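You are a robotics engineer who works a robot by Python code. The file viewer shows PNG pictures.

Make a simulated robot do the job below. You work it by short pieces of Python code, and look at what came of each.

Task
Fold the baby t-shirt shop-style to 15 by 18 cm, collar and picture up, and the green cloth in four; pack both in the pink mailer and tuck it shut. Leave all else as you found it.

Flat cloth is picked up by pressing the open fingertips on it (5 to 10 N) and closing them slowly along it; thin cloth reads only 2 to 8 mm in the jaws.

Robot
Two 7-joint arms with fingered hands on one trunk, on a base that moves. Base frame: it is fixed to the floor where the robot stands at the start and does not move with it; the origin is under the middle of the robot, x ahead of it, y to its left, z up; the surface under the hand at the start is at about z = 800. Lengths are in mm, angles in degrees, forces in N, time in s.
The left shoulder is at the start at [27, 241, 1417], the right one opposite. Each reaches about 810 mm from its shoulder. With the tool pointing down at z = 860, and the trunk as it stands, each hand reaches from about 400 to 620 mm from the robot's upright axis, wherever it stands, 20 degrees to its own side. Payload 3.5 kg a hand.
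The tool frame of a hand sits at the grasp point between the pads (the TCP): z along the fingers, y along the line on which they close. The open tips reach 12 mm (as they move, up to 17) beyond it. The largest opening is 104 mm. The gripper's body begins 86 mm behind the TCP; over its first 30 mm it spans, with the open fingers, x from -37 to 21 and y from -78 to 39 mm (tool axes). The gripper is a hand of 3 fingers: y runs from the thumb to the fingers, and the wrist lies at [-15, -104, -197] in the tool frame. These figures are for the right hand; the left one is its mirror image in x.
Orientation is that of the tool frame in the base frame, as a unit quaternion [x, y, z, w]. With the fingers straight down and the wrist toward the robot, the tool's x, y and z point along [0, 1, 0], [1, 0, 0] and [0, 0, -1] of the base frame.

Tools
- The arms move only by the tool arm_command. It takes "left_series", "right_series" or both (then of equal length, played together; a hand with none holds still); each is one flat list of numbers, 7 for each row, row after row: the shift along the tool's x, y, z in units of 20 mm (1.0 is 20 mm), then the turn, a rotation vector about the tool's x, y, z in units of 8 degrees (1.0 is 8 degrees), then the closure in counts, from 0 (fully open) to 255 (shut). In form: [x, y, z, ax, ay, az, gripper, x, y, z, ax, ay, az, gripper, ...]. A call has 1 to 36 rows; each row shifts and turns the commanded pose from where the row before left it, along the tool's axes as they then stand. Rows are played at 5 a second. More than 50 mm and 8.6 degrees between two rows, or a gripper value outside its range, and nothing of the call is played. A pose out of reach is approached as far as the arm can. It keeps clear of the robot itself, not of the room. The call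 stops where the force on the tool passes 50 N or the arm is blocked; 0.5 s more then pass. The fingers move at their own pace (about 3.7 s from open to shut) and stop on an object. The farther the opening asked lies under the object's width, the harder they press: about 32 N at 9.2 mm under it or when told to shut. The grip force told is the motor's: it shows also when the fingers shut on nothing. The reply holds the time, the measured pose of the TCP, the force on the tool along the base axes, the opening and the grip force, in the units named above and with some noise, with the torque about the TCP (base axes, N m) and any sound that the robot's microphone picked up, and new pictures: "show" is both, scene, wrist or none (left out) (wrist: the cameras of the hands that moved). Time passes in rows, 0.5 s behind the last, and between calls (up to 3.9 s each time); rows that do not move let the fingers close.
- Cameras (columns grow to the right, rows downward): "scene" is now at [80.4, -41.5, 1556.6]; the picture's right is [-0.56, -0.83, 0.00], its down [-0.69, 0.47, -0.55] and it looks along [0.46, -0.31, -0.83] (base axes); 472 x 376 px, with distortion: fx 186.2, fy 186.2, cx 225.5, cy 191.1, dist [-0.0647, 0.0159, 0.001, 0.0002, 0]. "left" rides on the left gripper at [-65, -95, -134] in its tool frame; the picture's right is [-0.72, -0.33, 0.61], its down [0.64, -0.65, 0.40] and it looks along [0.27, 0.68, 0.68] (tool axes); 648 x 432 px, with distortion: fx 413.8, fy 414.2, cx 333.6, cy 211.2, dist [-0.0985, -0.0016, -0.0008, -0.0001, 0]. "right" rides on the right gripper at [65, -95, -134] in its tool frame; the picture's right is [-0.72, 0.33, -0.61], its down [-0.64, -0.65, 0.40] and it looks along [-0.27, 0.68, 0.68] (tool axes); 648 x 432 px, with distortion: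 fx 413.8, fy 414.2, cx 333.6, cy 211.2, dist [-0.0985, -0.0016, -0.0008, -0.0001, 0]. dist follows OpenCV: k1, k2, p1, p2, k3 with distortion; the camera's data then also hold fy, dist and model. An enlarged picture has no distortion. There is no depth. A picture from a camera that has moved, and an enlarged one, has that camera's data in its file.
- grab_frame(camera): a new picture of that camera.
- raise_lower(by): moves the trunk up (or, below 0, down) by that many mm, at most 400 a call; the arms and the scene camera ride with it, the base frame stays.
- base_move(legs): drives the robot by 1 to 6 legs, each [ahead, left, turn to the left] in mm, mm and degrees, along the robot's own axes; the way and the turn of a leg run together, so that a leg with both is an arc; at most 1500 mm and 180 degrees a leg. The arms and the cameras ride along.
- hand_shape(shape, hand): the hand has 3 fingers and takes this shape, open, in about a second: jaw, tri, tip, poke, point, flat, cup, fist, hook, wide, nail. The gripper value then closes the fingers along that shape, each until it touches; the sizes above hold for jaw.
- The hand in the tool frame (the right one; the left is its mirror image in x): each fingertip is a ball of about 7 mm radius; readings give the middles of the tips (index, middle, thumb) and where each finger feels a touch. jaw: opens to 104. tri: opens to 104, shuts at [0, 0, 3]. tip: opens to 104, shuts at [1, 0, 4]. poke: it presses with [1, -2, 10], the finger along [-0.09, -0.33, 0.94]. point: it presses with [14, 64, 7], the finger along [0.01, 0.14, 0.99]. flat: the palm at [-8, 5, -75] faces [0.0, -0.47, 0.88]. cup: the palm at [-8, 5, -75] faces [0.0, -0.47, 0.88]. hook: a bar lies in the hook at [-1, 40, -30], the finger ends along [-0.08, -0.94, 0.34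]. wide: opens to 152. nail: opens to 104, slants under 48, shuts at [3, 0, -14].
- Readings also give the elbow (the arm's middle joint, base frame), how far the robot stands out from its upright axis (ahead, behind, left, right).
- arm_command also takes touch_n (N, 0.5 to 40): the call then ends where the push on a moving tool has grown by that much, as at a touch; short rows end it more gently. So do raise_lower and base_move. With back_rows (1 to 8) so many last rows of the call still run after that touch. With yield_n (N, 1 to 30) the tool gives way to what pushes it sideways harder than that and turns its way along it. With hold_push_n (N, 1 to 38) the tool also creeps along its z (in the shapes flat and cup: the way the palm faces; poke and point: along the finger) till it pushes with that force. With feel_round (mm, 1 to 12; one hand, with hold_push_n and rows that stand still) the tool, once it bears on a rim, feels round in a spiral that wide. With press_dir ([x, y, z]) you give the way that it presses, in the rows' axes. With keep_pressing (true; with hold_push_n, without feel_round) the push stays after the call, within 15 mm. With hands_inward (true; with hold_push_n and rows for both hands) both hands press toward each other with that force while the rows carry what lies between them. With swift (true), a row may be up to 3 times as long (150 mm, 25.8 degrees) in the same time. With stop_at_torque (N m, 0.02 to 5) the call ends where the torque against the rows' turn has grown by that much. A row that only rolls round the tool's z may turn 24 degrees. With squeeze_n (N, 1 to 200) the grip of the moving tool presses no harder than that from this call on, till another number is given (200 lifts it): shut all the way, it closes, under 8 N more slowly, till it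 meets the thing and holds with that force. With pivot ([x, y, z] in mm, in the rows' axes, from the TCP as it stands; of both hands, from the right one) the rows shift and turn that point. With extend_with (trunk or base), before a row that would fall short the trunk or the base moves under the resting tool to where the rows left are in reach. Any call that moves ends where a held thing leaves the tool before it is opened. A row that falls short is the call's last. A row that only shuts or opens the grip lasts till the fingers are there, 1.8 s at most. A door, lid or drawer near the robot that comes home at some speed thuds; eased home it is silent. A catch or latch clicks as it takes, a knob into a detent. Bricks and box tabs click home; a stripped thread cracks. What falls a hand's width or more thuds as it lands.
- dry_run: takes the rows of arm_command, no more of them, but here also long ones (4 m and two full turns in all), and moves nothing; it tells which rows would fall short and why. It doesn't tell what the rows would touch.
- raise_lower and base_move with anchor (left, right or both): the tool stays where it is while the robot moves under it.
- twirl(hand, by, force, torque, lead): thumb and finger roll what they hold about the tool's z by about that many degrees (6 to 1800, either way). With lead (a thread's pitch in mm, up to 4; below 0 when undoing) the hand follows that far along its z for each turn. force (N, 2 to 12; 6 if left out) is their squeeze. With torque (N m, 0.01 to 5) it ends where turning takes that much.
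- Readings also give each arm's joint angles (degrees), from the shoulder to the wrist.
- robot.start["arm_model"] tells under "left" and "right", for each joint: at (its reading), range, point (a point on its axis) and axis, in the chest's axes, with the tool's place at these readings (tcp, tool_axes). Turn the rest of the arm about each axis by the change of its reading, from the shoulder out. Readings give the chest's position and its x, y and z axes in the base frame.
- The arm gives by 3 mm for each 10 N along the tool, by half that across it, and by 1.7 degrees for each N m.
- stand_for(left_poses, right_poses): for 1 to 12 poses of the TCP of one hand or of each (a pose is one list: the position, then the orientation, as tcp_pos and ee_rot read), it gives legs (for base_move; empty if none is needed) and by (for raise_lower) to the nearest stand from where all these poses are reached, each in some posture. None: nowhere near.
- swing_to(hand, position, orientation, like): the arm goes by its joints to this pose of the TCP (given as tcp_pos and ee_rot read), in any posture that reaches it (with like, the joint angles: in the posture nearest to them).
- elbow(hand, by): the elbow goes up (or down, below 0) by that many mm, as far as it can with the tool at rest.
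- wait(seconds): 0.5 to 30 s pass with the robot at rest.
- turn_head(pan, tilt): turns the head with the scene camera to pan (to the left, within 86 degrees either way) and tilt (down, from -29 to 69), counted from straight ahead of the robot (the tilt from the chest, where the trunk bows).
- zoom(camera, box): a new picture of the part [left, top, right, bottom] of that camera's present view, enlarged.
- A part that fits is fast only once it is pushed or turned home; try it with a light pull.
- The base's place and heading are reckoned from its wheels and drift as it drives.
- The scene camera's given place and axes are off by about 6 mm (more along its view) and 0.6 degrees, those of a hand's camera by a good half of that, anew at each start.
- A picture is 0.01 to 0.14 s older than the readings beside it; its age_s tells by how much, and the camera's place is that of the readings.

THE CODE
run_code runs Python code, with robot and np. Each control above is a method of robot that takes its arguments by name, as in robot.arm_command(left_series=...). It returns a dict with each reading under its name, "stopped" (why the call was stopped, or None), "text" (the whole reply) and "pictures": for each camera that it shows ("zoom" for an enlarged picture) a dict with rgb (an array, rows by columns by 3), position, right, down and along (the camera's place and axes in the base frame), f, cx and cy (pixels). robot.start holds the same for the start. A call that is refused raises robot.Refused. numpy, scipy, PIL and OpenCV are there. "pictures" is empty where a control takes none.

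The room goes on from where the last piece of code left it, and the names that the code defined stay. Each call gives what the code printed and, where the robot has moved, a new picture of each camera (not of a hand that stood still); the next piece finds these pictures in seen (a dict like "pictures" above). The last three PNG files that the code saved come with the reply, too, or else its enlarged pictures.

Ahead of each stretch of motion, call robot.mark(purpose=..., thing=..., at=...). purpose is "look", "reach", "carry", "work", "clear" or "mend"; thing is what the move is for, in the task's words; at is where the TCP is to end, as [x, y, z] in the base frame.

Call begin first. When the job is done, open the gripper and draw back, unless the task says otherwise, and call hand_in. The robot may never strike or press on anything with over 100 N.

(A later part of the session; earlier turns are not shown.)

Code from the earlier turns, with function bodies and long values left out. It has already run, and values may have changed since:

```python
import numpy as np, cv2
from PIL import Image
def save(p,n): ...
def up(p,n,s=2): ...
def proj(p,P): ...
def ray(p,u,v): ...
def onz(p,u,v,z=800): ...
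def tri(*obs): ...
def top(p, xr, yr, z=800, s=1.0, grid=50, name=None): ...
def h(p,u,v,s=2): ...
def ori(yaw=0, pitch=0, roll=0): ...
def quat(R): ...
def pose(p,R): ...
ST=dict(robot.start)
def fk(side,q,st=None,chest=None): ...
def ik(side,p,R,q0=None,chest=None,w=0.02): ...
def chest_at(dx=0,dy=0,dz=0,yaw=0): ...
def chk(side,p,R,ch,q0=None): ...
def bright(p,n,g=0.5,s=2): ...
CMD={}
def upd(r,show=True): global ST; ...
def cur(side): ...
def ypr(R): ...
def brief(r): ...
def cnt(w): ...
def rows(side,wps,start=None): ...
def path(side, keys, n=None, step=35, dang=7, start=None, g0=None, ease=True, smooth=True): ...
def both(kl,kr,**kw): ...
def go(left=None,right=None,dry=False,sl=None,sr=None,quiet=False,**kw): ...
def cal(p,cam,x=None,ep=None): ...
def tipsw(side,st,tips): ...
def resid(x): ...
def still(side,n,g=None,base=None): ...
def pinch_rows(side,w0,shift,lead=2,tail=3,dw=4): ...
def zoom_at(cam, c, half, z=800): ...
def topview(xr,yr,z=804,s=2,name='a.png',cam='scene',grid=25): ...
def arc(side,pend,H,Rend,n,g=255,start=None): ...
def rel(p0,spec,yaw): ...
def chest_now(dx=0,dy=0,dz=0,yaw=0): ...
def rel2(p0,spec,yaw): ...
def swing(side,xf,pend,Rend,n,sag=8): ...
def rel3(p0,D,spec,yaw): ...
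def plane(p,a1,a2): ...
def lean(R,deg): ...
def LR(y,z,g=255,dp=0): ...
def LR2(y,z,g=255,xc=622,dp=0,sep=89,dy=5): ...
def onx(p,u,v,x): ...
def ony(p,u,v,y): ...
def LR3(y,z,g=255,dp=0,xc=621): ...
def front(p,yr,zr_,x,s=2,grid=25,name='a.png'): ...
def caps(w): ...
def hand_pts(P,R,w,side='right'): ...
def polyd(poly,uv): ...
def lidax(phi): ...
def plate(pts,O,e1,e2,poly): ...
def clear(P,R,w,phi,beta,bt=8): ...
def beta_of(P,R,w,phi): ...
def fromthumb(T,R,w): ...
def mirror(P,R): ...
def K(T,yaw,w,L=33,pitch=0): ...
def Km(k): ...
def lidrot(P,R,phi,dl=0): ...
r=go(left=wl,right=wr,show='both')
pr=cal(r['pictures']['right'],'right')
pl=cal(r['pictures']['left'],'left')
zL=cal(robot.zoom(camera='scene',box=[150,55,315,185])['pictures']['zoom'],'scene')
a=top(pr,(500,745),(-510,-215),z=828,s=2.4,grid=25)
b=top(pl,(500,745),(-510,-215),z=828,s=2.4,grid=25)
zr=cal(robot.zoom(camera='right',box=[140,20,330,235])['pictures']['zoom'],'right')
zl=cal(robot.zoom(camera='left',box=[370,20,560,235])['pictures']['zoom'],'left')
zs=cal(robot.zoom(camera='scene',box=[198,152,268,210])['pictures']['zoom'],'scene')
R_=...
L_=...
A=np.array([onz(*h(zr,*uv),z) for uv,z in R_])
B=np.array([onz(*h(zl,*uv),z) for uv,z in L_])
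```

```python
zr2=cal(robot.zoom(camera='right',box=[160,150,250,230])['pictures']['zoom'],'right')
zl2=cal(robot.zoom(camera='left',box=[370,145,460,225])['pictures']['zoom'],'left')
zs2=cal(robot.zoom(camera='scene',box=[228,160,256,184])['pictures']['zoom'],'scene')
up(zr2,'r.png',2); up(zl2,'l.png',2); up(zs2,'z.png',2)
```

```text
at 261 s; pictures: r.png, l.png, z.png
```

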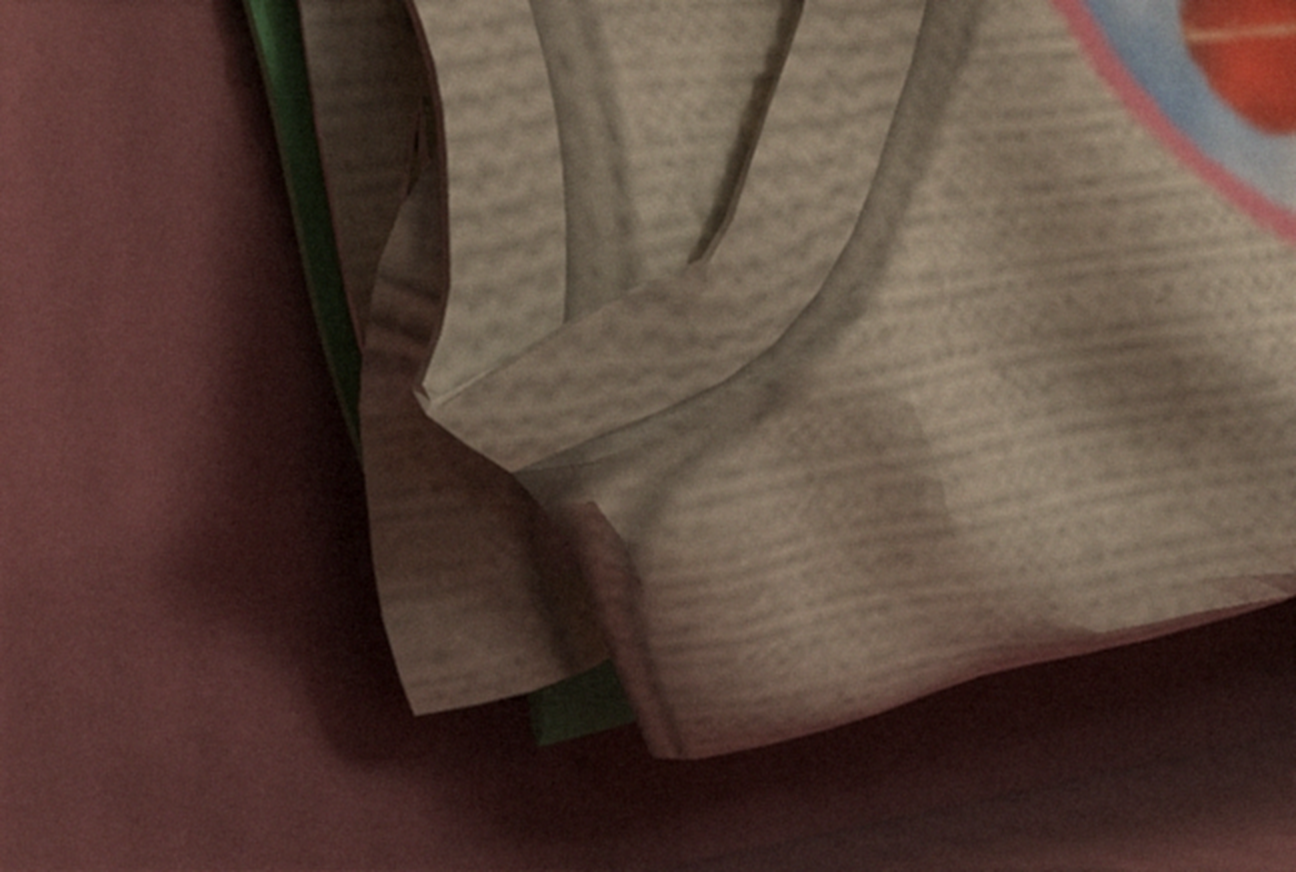

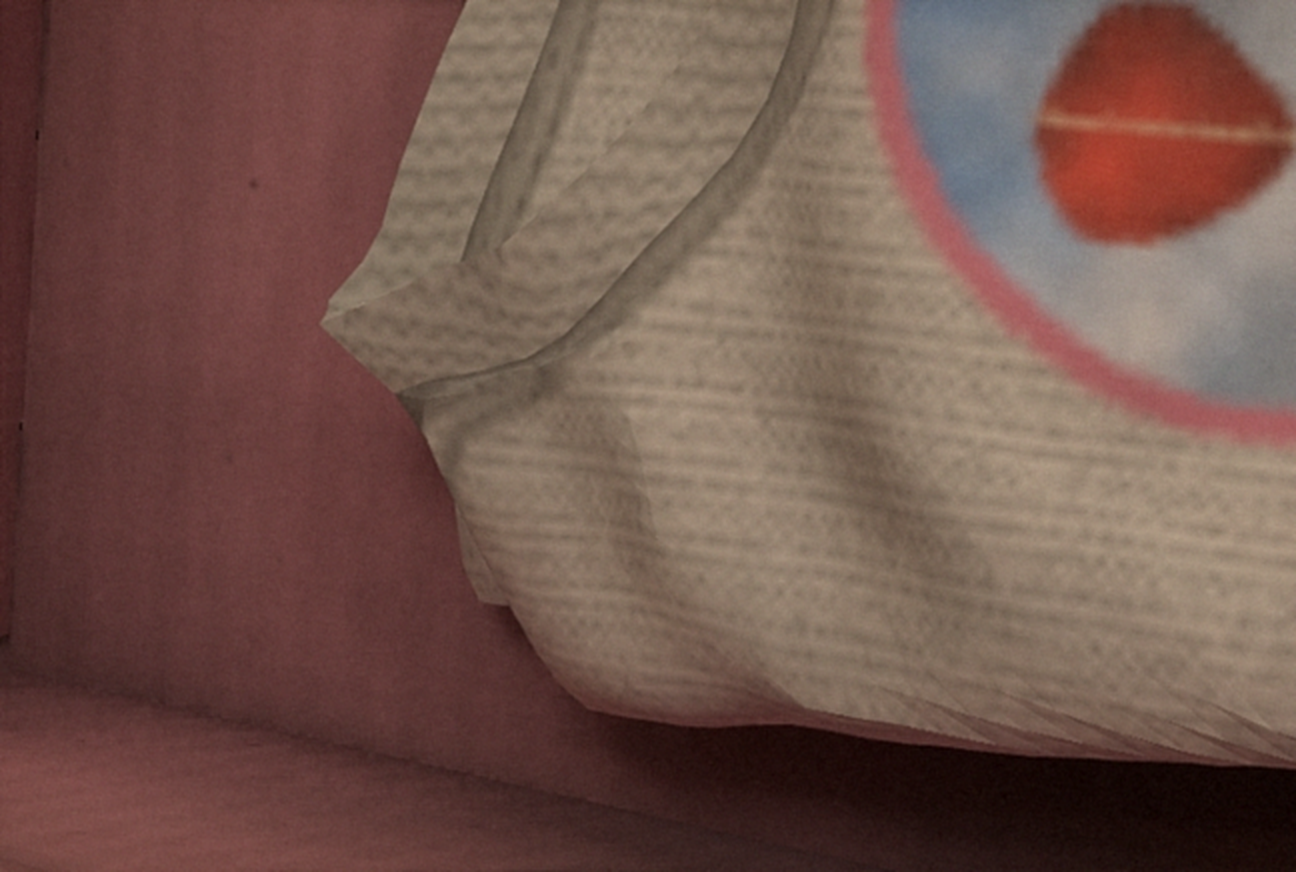

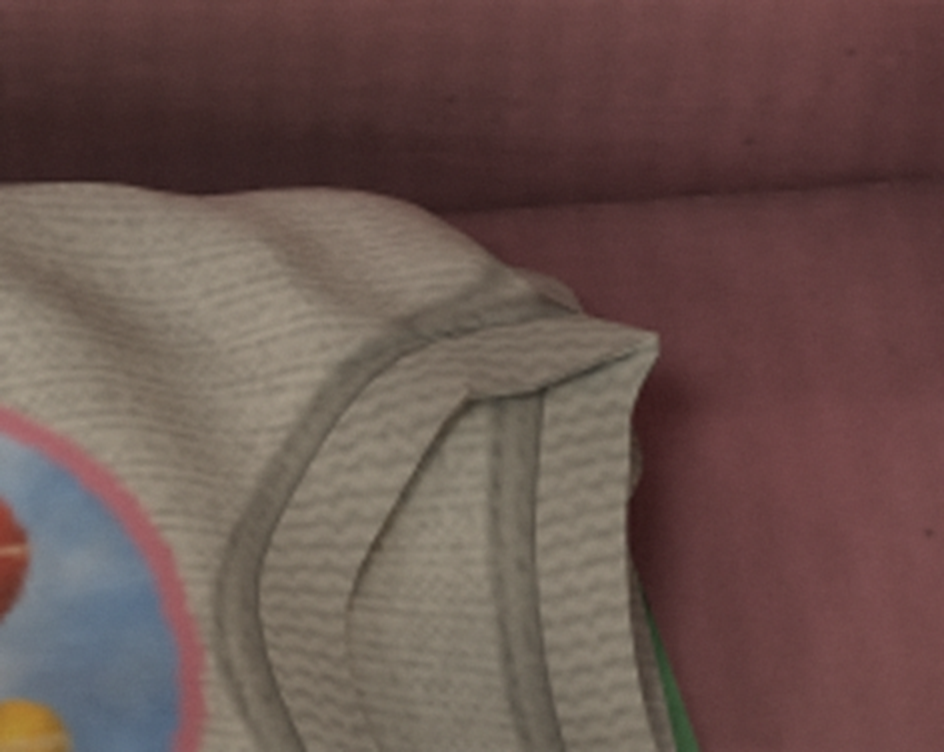

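```python
print('tip',tri(h(zr2,430,412),h(zl2,321,323),h(zs2,657,335)))
print('band base',tri(h(zr2,515,471),h(zl2,399,394),h(zs2,580,313)))
print('back band seam x front band',tri(h(zr2,565,322),h(zl2,463,260),h(zs2,542,392)))
print('neckline kink',tri(h(zr2,700,262),h(zs2,470,395)))
print('band outer kink',tri(h(zr2,775,345),h(zl2,570,335),h(zs2,400,355)))
print('hem far corner',tri(h(zr2,414,714),h(zl2,478,601)))
print('shoulder end',tri(h(zr2,685,757),h(zl2,590,708)))
print('back band edge',tri(h(zr2,447,290),h(zs2,630,420)),tri(h(zr2,447,290),h(zl2,383,235)))
for z in (815,820,825): print('hem far roll edge',z,[onz(*h(zr2,u,v),z).round(0).tolist() for u,v in ((365,350),(375,280),(410,190),(362,470))])
```

```text
tip (array([ 673.9, -420.1,  834.2]), array([1.9, 1.8, 0.2]))
band base (array([ 680.7, -411.3,  831.5]), array([1.8, 1.9, 0.2]))
back band seam x front band (array([ 667.1, -404.4,  831.5]), array([2.6, 3.2, 0.7]))
neckline kink (array([ 664.9, -393.9,  836.2]), array([0.5, 0.5]))
band outer kink (array([ 671.8, -386.3,  836. ]), array([1.9, 2.1, 0.2]))
hem far corner (array([ 704.7, -414. ,  812. ]), array([1.8, 1.8]))
shoulder end (array([ 712.1, -391.6,  820.6]), array([1.8, 1.8]))
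back band edge (array([ 665.3, -415. ,  828.6]), array([0.7, 0.7])) (array([ 664. , -415.5,  830.7]), array([1.6, 1.6]))
hem far roll edge 815 [[672.0, -416.0, 815.0], [665.0, -414.0, 815.0], [658.0, -410.0, 815.0], [683.0, -418.0, 815.0]]
hem far roll edge 820 [[671.0, -418.0, 820.0], [665.0, -417.0, 820.0], [657.0, -412.0, 820.0], [682.0, -420.0, 820.0]]
hem far roll edge 825 [[671.0, -421.0, 825.0], [665.0, -419.0, 825.0], [657.0, -415.0, 825.0], [681.0, -422.0, 825.0]]
at 261 s; pictures: none, as the robot has not moved
```

```python
Rc=lean(ori(82,2),8); gc=cnt(36)
keys=[(np.array([668,-455,1000.]),lean(ori(102,2),18),cnt(45)),(np.array([667,-412,905.]),lean(ori(85,2),9),gc),(np.array([669,-405,858.]),Rc,gc)]
wr=path('right',keys,step=26)
print(len(wr),[min(clear(P,R,104*(1-g_/255),90,0).values()) for P,R,g_ in wr])
go(right=wr,dry=True)
robot.mark(purpose='reach',thing='baby t-shirt',at=[669,-405,833])
r=go(right=wr,show='both'); print(ST['right_fingertips'])
pr=cal(r['pictures']['right'],'right'); up(pr,'r.png',2)
zl=cal(robot.zoom(camera='left',box=[330,60,520,250])['pictures']['zoom'],'left'); up(zl,'l.png',2)
zs=cal(robot.zoom(camera='scene',box=[198,140,275,205])['pictures']['zoom'],'scene'); up(zs,'z.png',2)
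```

```text
13 [14.6, 20.4, 28.8, 34.2, 31.6, 30.5, 29.7, 30.4, 30.3, 29.9, 29.9, 29.5, 29.1]
every row is in reach
right fingertips at the last pose, as now bent (base frame): [[670.0, -362.0, 855.0], [687.0, -366.0, 857.0], [664.0, -447.0, 852.0]]
t 264.0 stopped: None
  left [692.7, -229.9, 1083.0] ypr [-121.0, -16.4, 25.4] F [-0.3, -0.6, -1.2] w 67.8 gf 0.0 q [95, 18, -63, 64, 92, -86, -87] elb [447.0, 7.0, 1194.0]
  right [669.6, -405.0, 857.3] ypr [82.0, 3.0, -7.8] F [-0.2, -0.3, 1.3] w 36.6 gf 0.0 q [69, 27, -68, 66, 92, -57, -59] elb [399.0, -653.0, 1073.0]
  > right joints allow a turn about the tool's z of: [170.0, -40.0]
[[5.8, 25.4, 3.5], [-11.0, 26.0, 3.8], [0.6, -25.6, 2.6]]
at 264 s; pictures: scene, right, r.png, l.png, z.png
```

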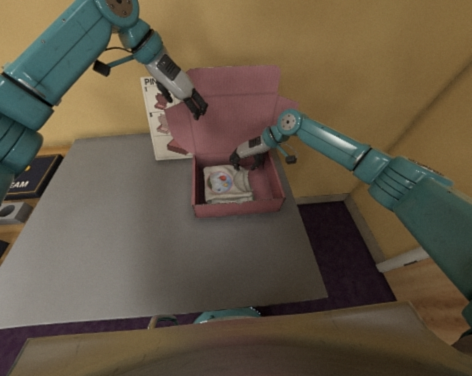

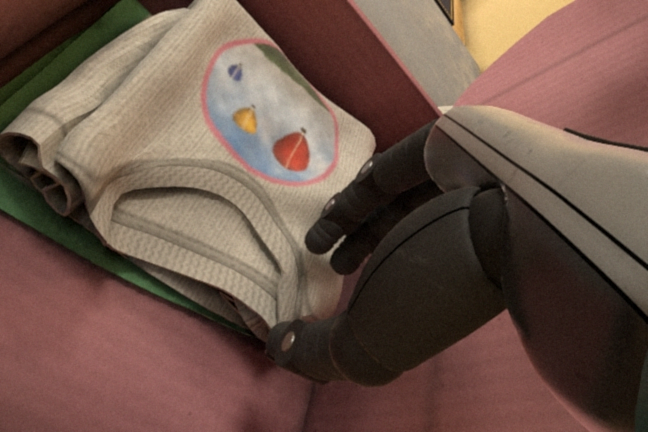

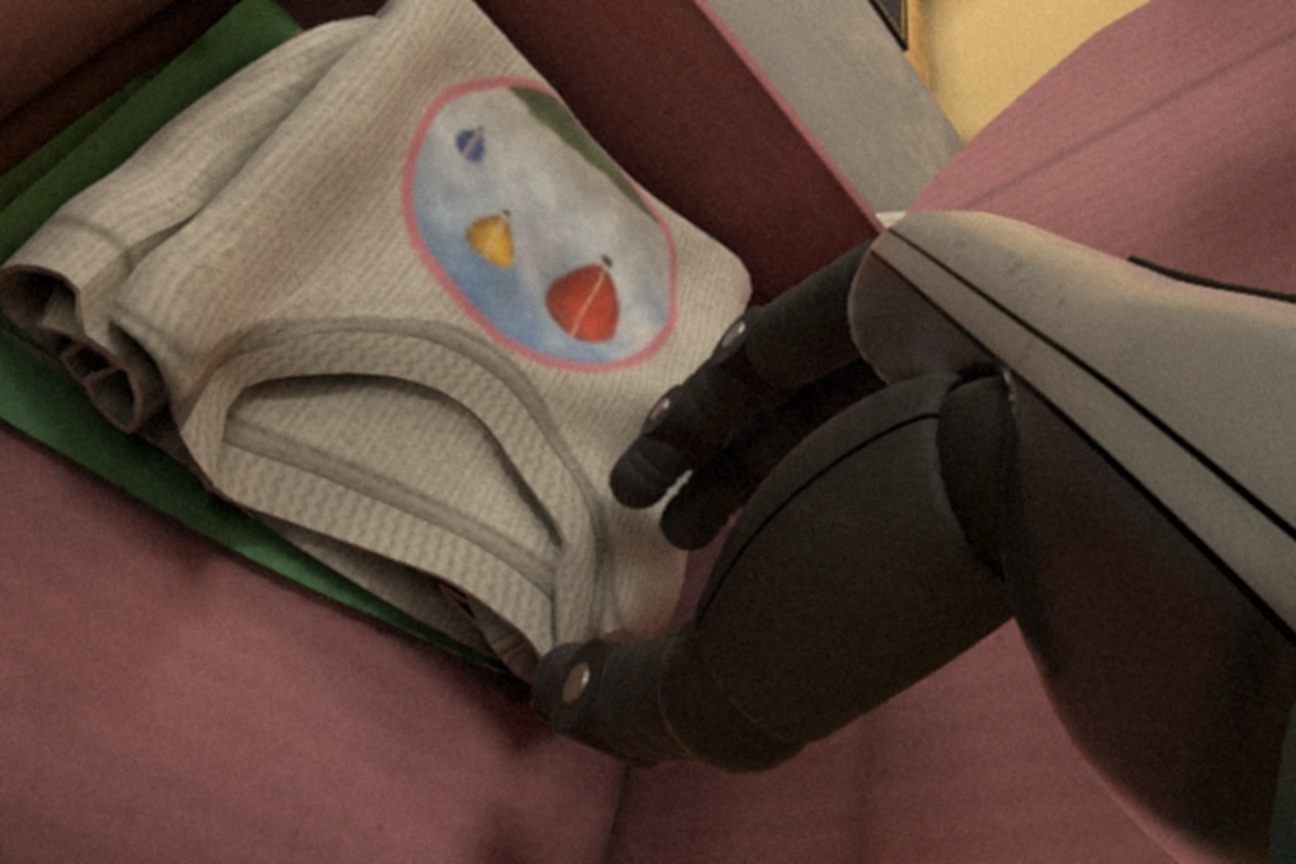

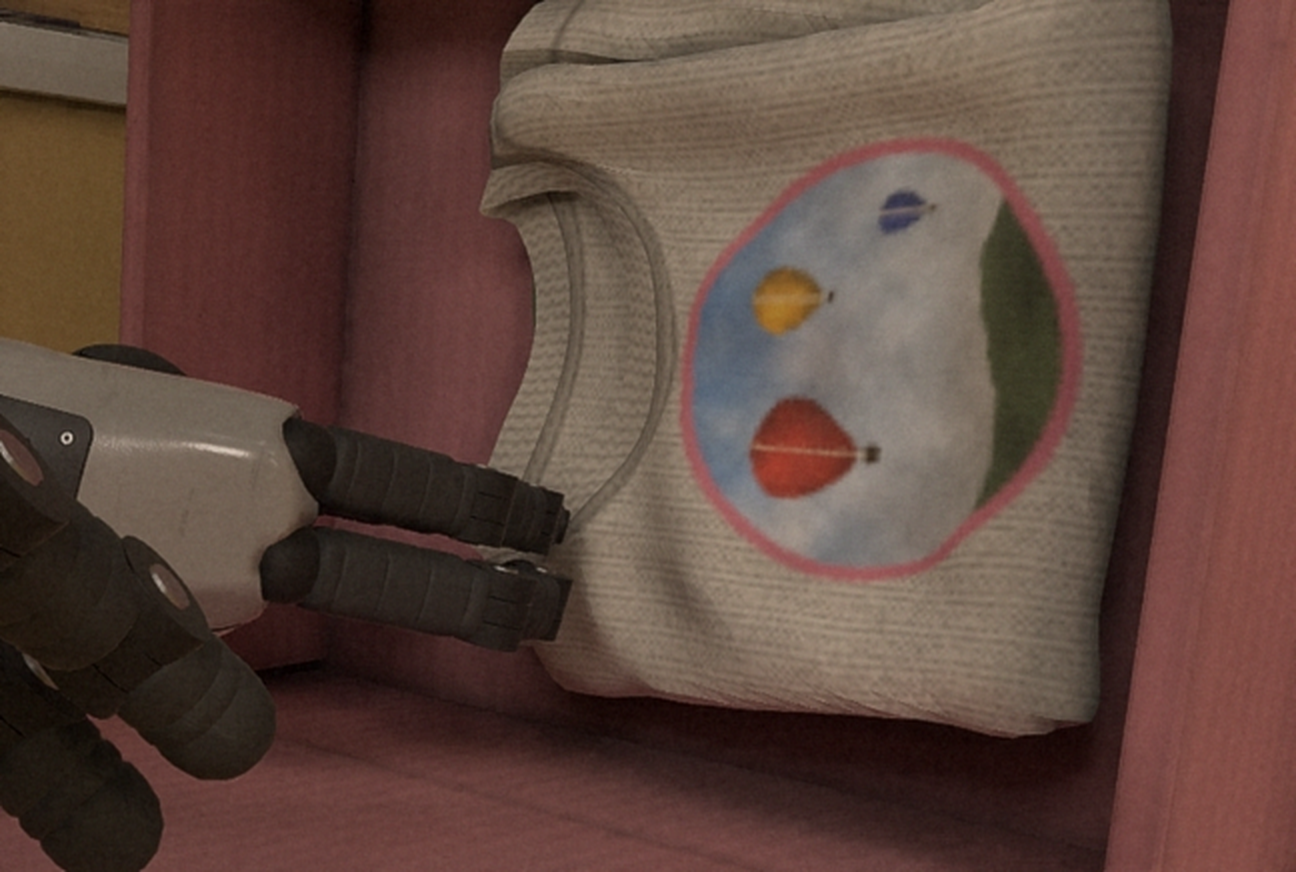

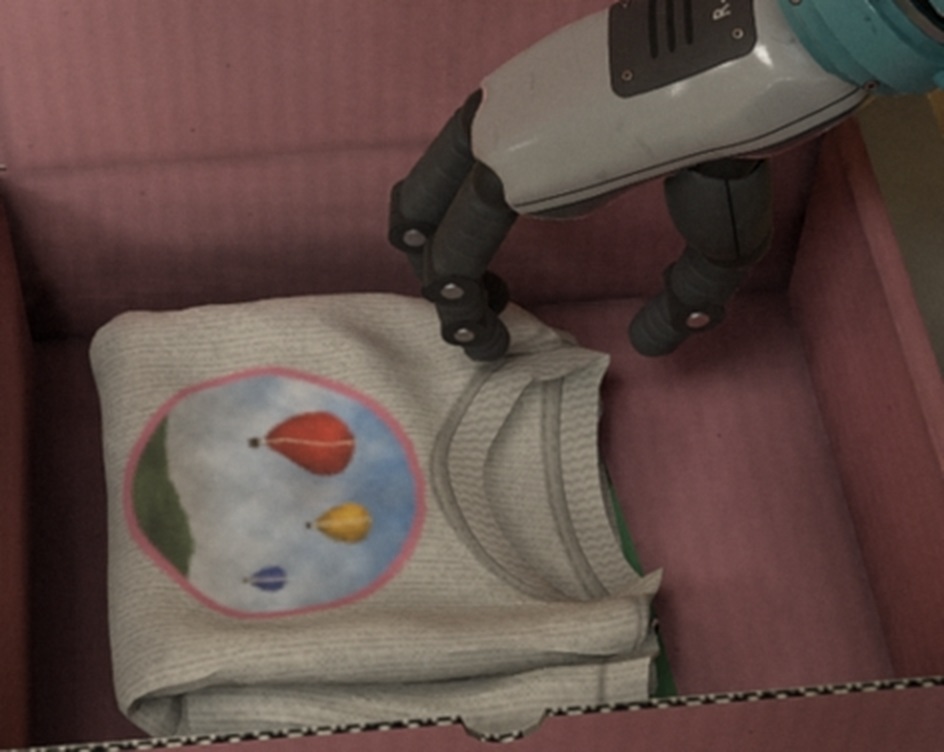

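```python
robot.mark(purpose='reach',thing='baby t-shirt',at=[671,-409,833])
wr=[(np.array(p,float),Rc,gc) for p in ((670,-405,848),(671,-405,839),(671,-405,833))]
for i in range(1,8):
    wr.append((np.array([671,-405-4*i/7,832.5]),Rc,cnt(36*(1-i/7))))
wr+= [wr[-1]]*2
r=go(right=wr,show='both'); print(ST['right_fingertips'],ST.get('right_touch'))
pr=cal(r['pictures']['right'],'right'); up(pr,'r.png',2)
zs=cal(robot.zoom(camera='scene',box=[198,140,275,205])['pictures']['zoom'],'scene'); up(zs,'z.png',2)
```

```text
t 267.6 stopped: None
  left [692.7, -229.9, 1083.0] ypr [-121.0, -16.4, 25.4] F [-0.1, -0.5, -1.1] w 67.8 gf 0.0 q [95, 18, -63, 64, 92, -86, -87] elb [447.0, 7.0, 1194.0]
  right [671.0, -409.4, 832.8] ypr [82.5, 3.0, -7.8] F [-0.5, -0.2, 0.8] w 5.8 gf 21.8 q [67, 26, -67, 62, 93, -56, -64] elb [397.0, -646.0, 1063.0]
  > right joints allow a turn about the tool's z of: [180.0, -30.0]
[[6.1, 10.0, 2.1], [-11.7, 6.5, 1.7], [-0.1, -3.1, 0.5]] [[9.1, 10.0, 11.7], None, None]
at 268 s; pictures: scene, right, r.png, z.png
```

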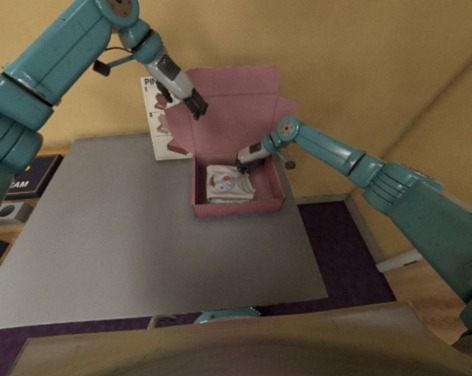

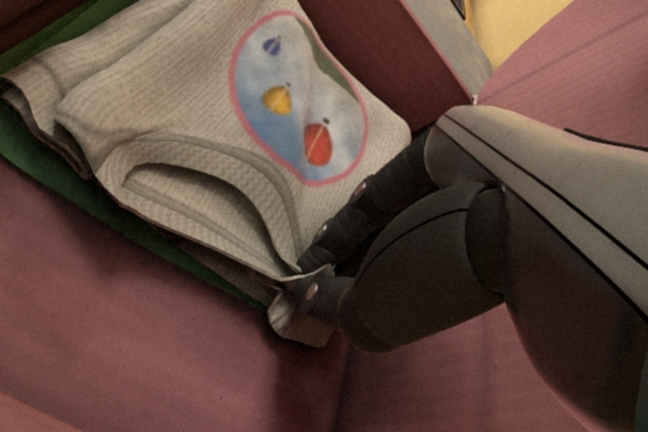

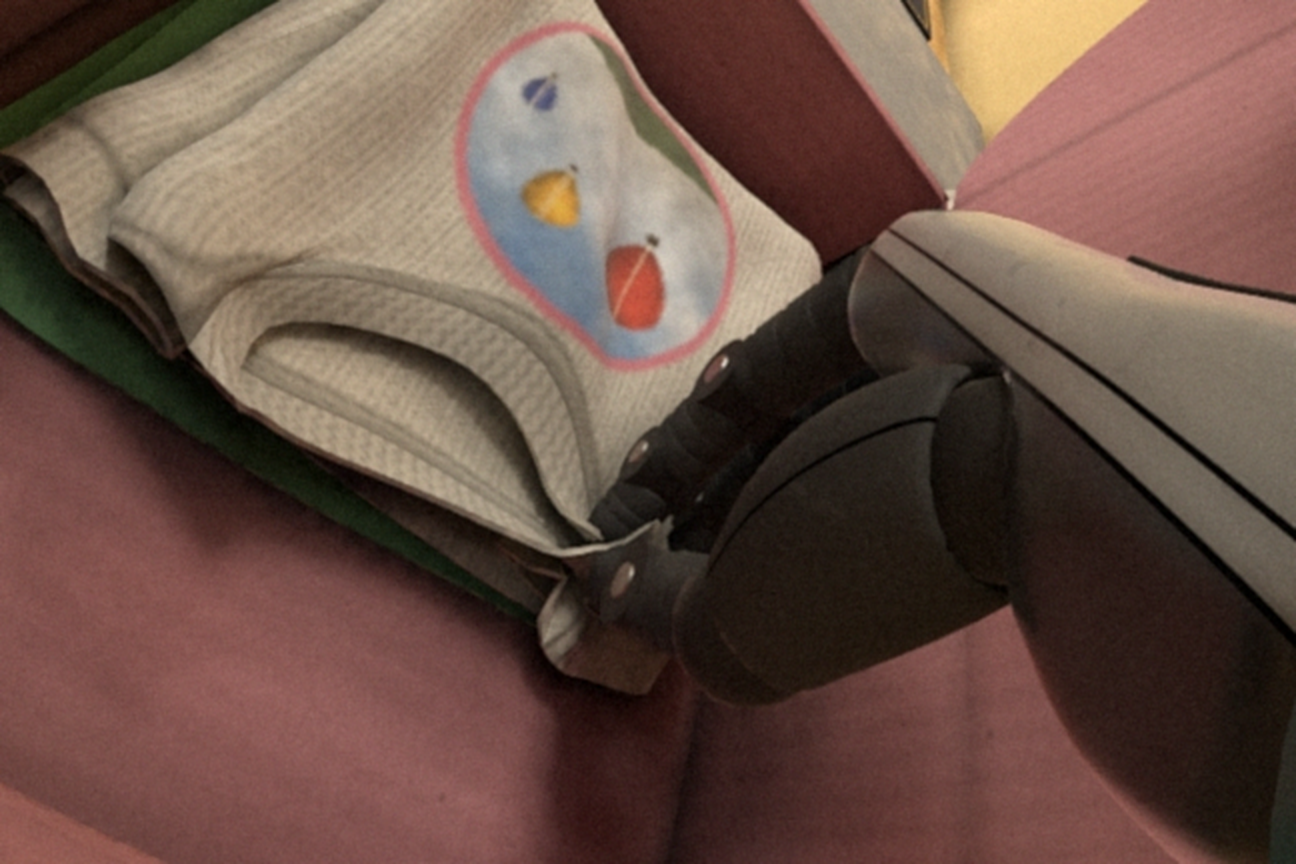

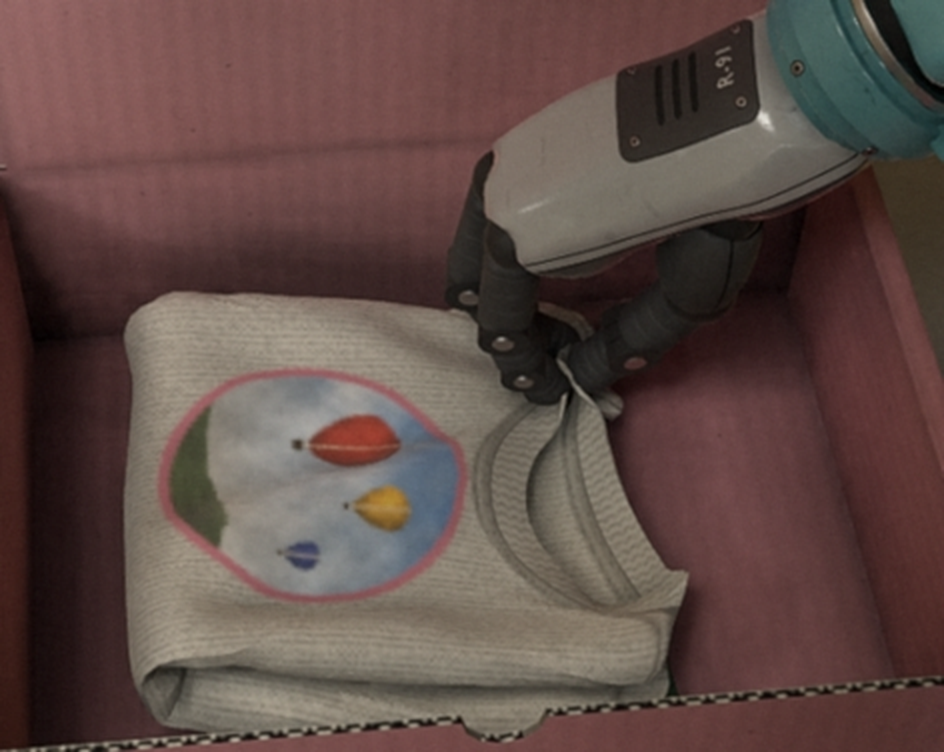

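```python
zl=cal(robot.zoom(camera='left',box=[370,20,560,235])['pictures']['zoom'],'left')
a=top(zl,(500,745),(-500,-215),z=828,s=2.4,grid=25); b=top(pr,(500,745),(-500,-215),z=822,s=2.4,grid=25)
Image.fromarray(np.hstack([a,b])).save('a.png'); up(zl,'l.png',2)
```

```text
at 272 s; pictures: a.png, l.png
```

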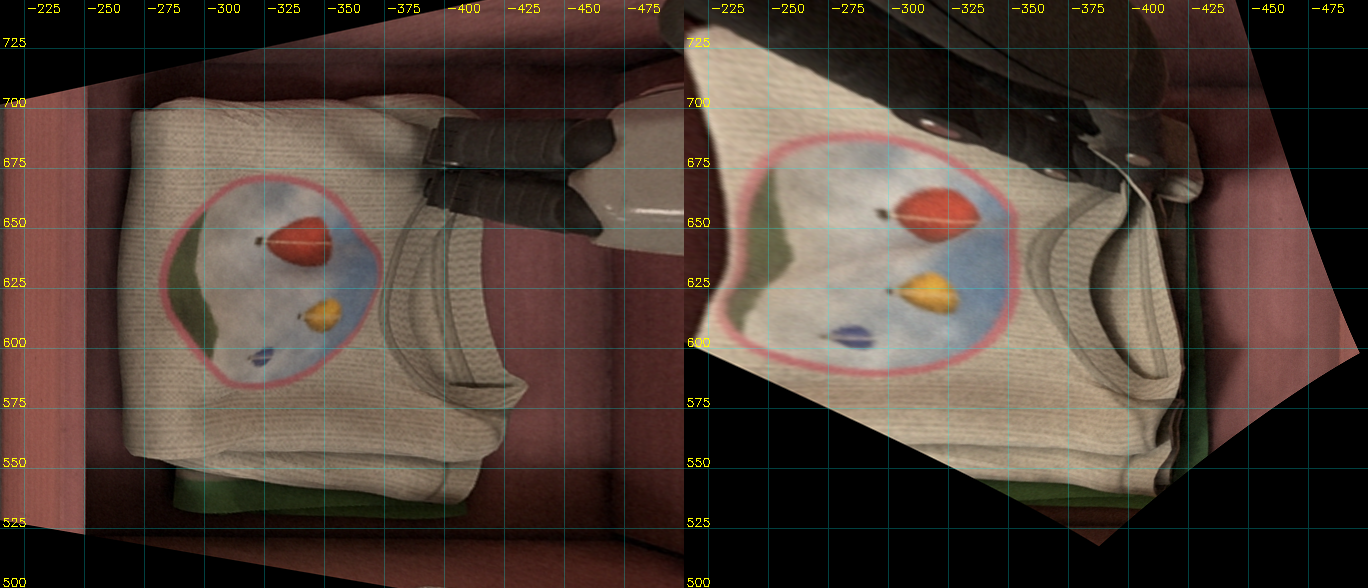

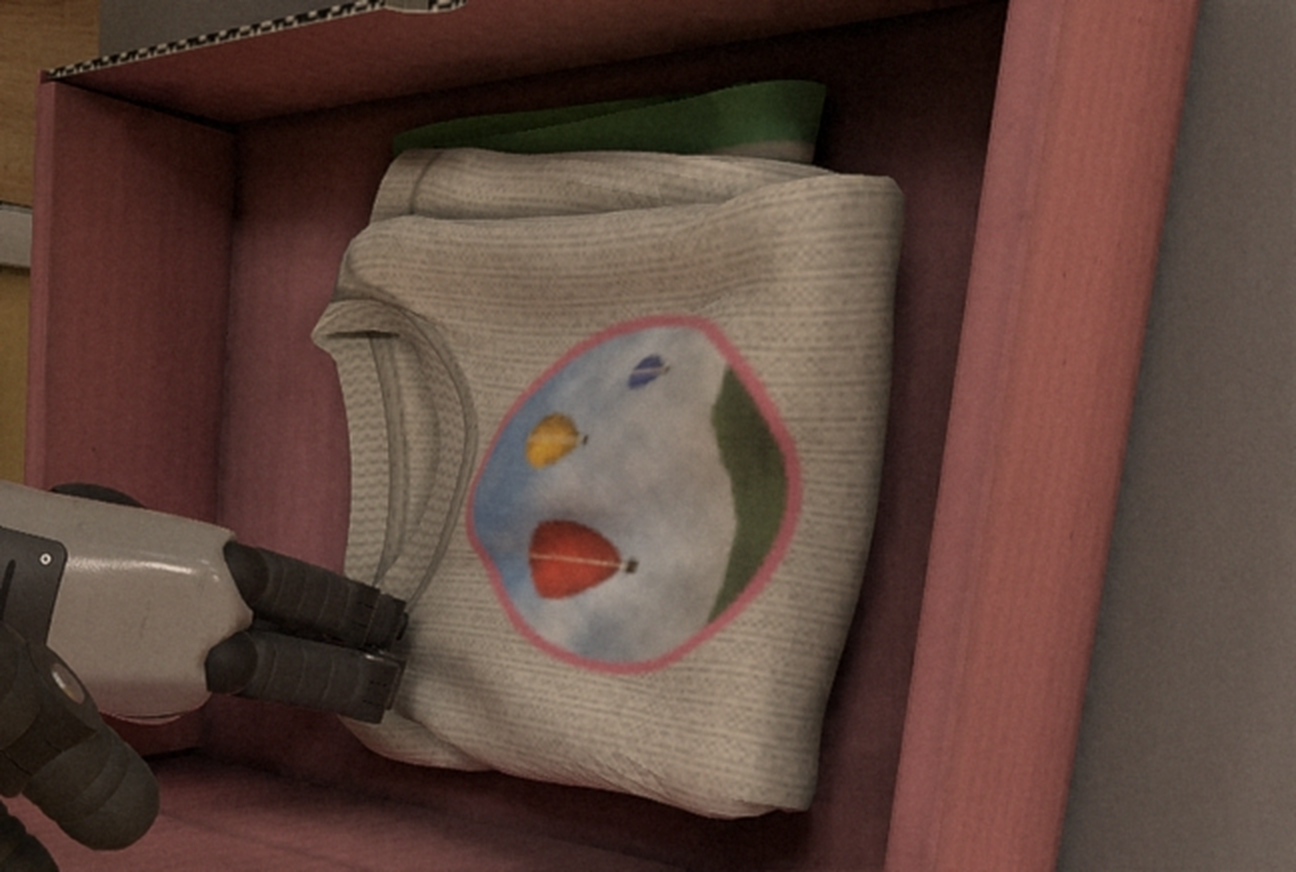

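```python
robot.mark(purpose='work',thing='baby t-shirt',at=[657,-426,833])
wr=path('right',[(np.array([661,-414,832.]),lean(ori(82,0),8),255),(np.array([657,-426,833.5]),lean(ori(82,-3),8),255)],n=7)
r=go(right=wr,show='both')
pr=cal(r['pictures']['right'],'right'); up(pr,'r.png',2)
zl=cal(robot.zoom(camera='left',box=[350,20,560,235])['pictures']['zoom'],'left')
a=top(zl,(500,745),(-500,-215),z=828,s=2.4,grid=25); b=top(pr,(500,745),(-500,-215),z=818,s=2.4,grid=25)
Image.fromarray(np.hstack([a,b])).save('a.png')
zs=cal(robot.zoom(camera='scene',box=[198,140,275,205])['pictures']['zoom'],'scene'); up(zs,'z.png',2)
```

```text
t 274.3 stopped: None
  left [692.7, -230.0, 1083.0] ypr [-121.1, -16.4, 25.4] F [0.0, -0.3, -1.5] w 67.8 gf 0.0 q [94, 18, -64, 64, 92, -86, -87] elb [447.0, 7.0, 1195.0]
  right [656.7, -425.3, 833.2] ypr [81.7, -1.5, -8.2] F [0.1, -0.2, 0.9] w 4.3 gf 21.7 q [68, 30, -71, 69, 89, -56, -56] elb [392.0, -665.0, 1072.0]
  > right joints allow a turn about the tool's z of: [190.0, -40.0]
at 276 s; pictures: scene, right, r.png, a.png, z.png
```

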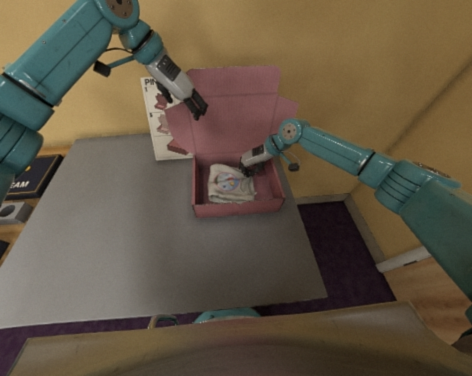

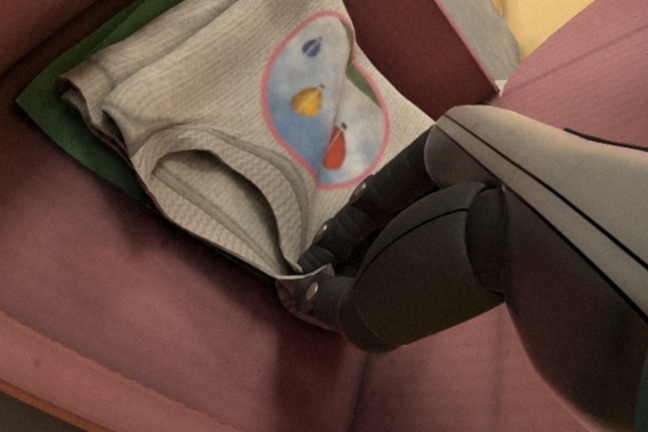

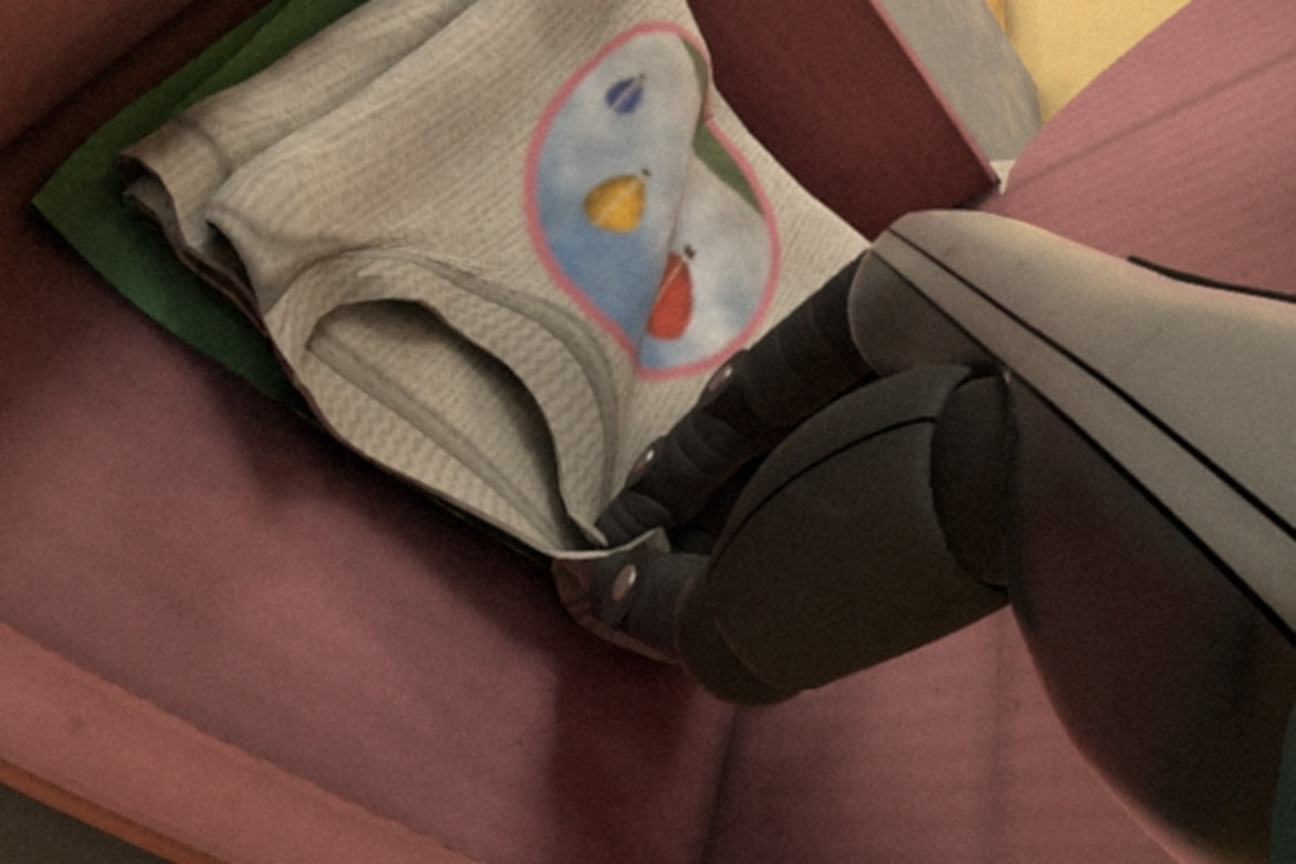

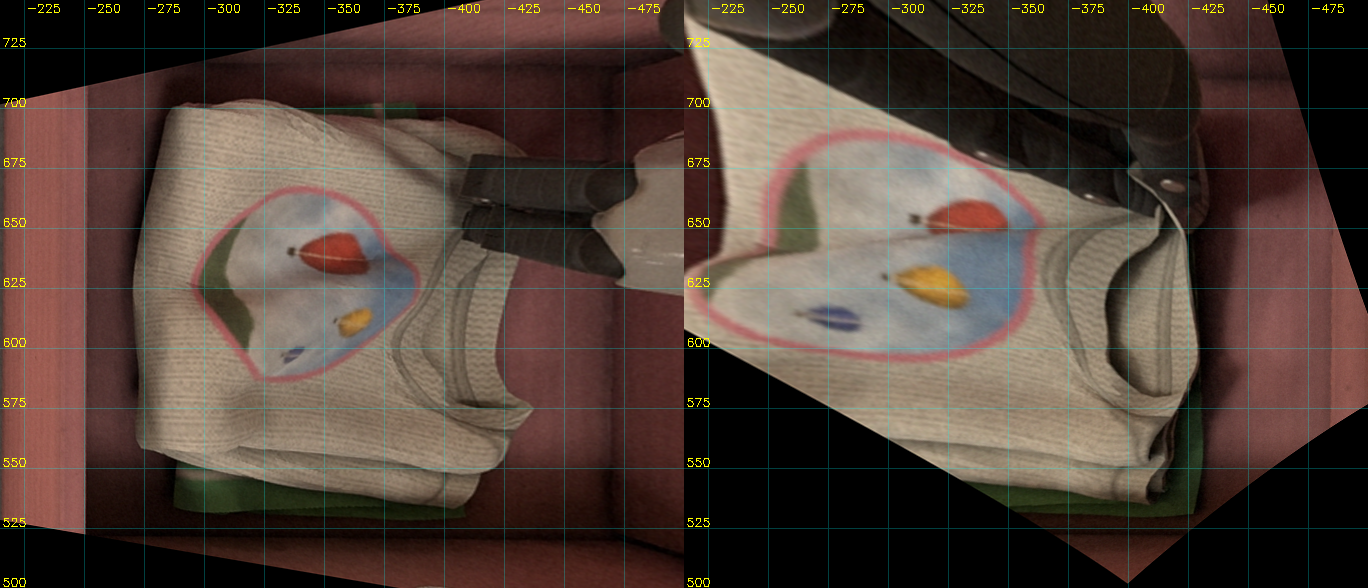

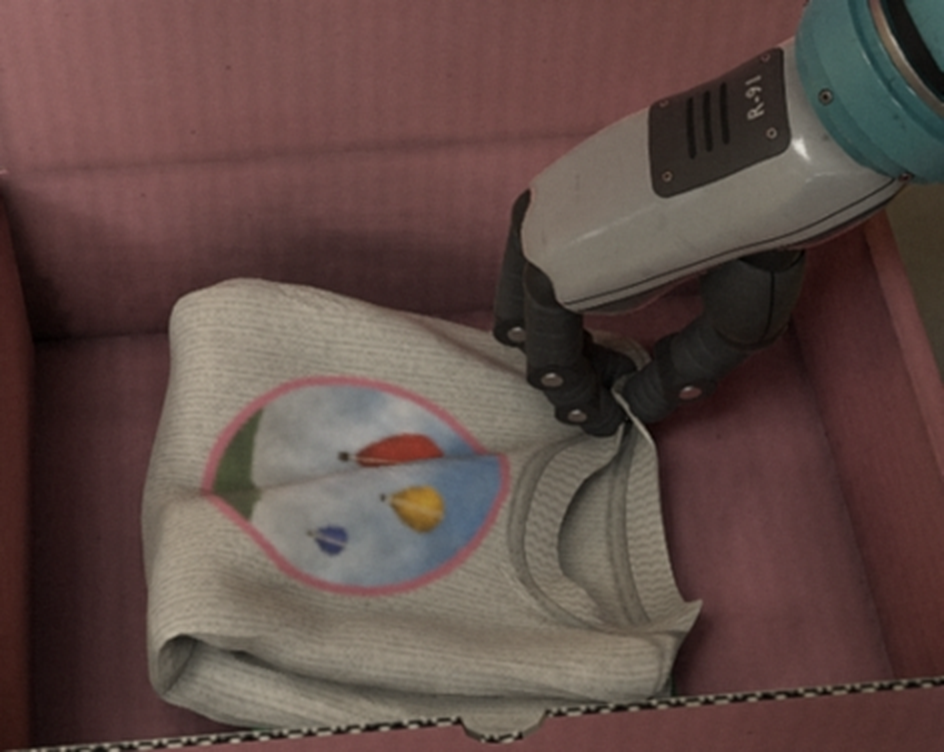

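```python
robot.mark(purpose='clear',thing='baby t-shirt',at=[655,-440,945])
P0,R0=CMD['right']; g=cnt(26); R1=lean(ori(82,-9),8)
wr=[(P0+[0,-2,0.5],lean(ori(82,-6),8),g),(P0+[0,-5,1],R1,g),(P0+[0,-7,3],R1,g)]
wr+=path('right',[(P0+[0,-10,25],R1,g),(P0+[-2,-16,70],lean(ori(88,-3),10),cnt(35)),(np.array([652,-455,960.]),lean(ori(96,3),14),cnt(45))],n=9,start=(wr[-1][0],R1),g0=g)
go(right=wr,dry=True)
r=go(right=wr,show='both')
pr=cal(r['pictures']['right'],'right'); up(pr,'r.png',2)
zl=cal(robot.zoom(camera='left',box=[350,20,560,235])['pictures']['zoom'],'left')
a=top(zl,(500,745),(-500,-215),z=828,s=2.4,grid=25); b=top(pr,(500,745),(-500,-215),z=822,s=2.4,grid=25)
Image.fromarray(np.hstack([a,b])).save('a.png')
zs=cal(robot.zoom(camera='scene',box=[198,140,275,205])['pictures']['zoom'],'scene'); up(zs,'z.png',2)
```

```text
every row is in reach
right fingertips at the last pose, as now bent (base frame): [[649.0, -446.0, 955.0], [663.0, -447.0, 961.0], [654.0, -458.0, 960.0]]
t 278.6 stopped: None
  left [692.6, -229.9, 1083.1] ypr [-121.0, -16.4, 25.4] F [0.0, -0.5, -1.3] w 67.8 gf 0.0 q [94, 18, -64, 64, 92, -86, -87] elb [447.0, 7.0, 1195.0]
  right [652.6, -455.2, 960.5] ypr [96.4, 1.2, -14.0] F [-0.2, -1.1, 0.8] w 42.8 gf 0.1 q [77, 38, -64, 78, 100, -70, -69] elb [389.0, -703.0, 1121.0]
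  > right joints allow a turn about the tool's z of: [150.0, -110.0]
at 279 s; pictures: scene, right, r.png, a.png, z.png
```

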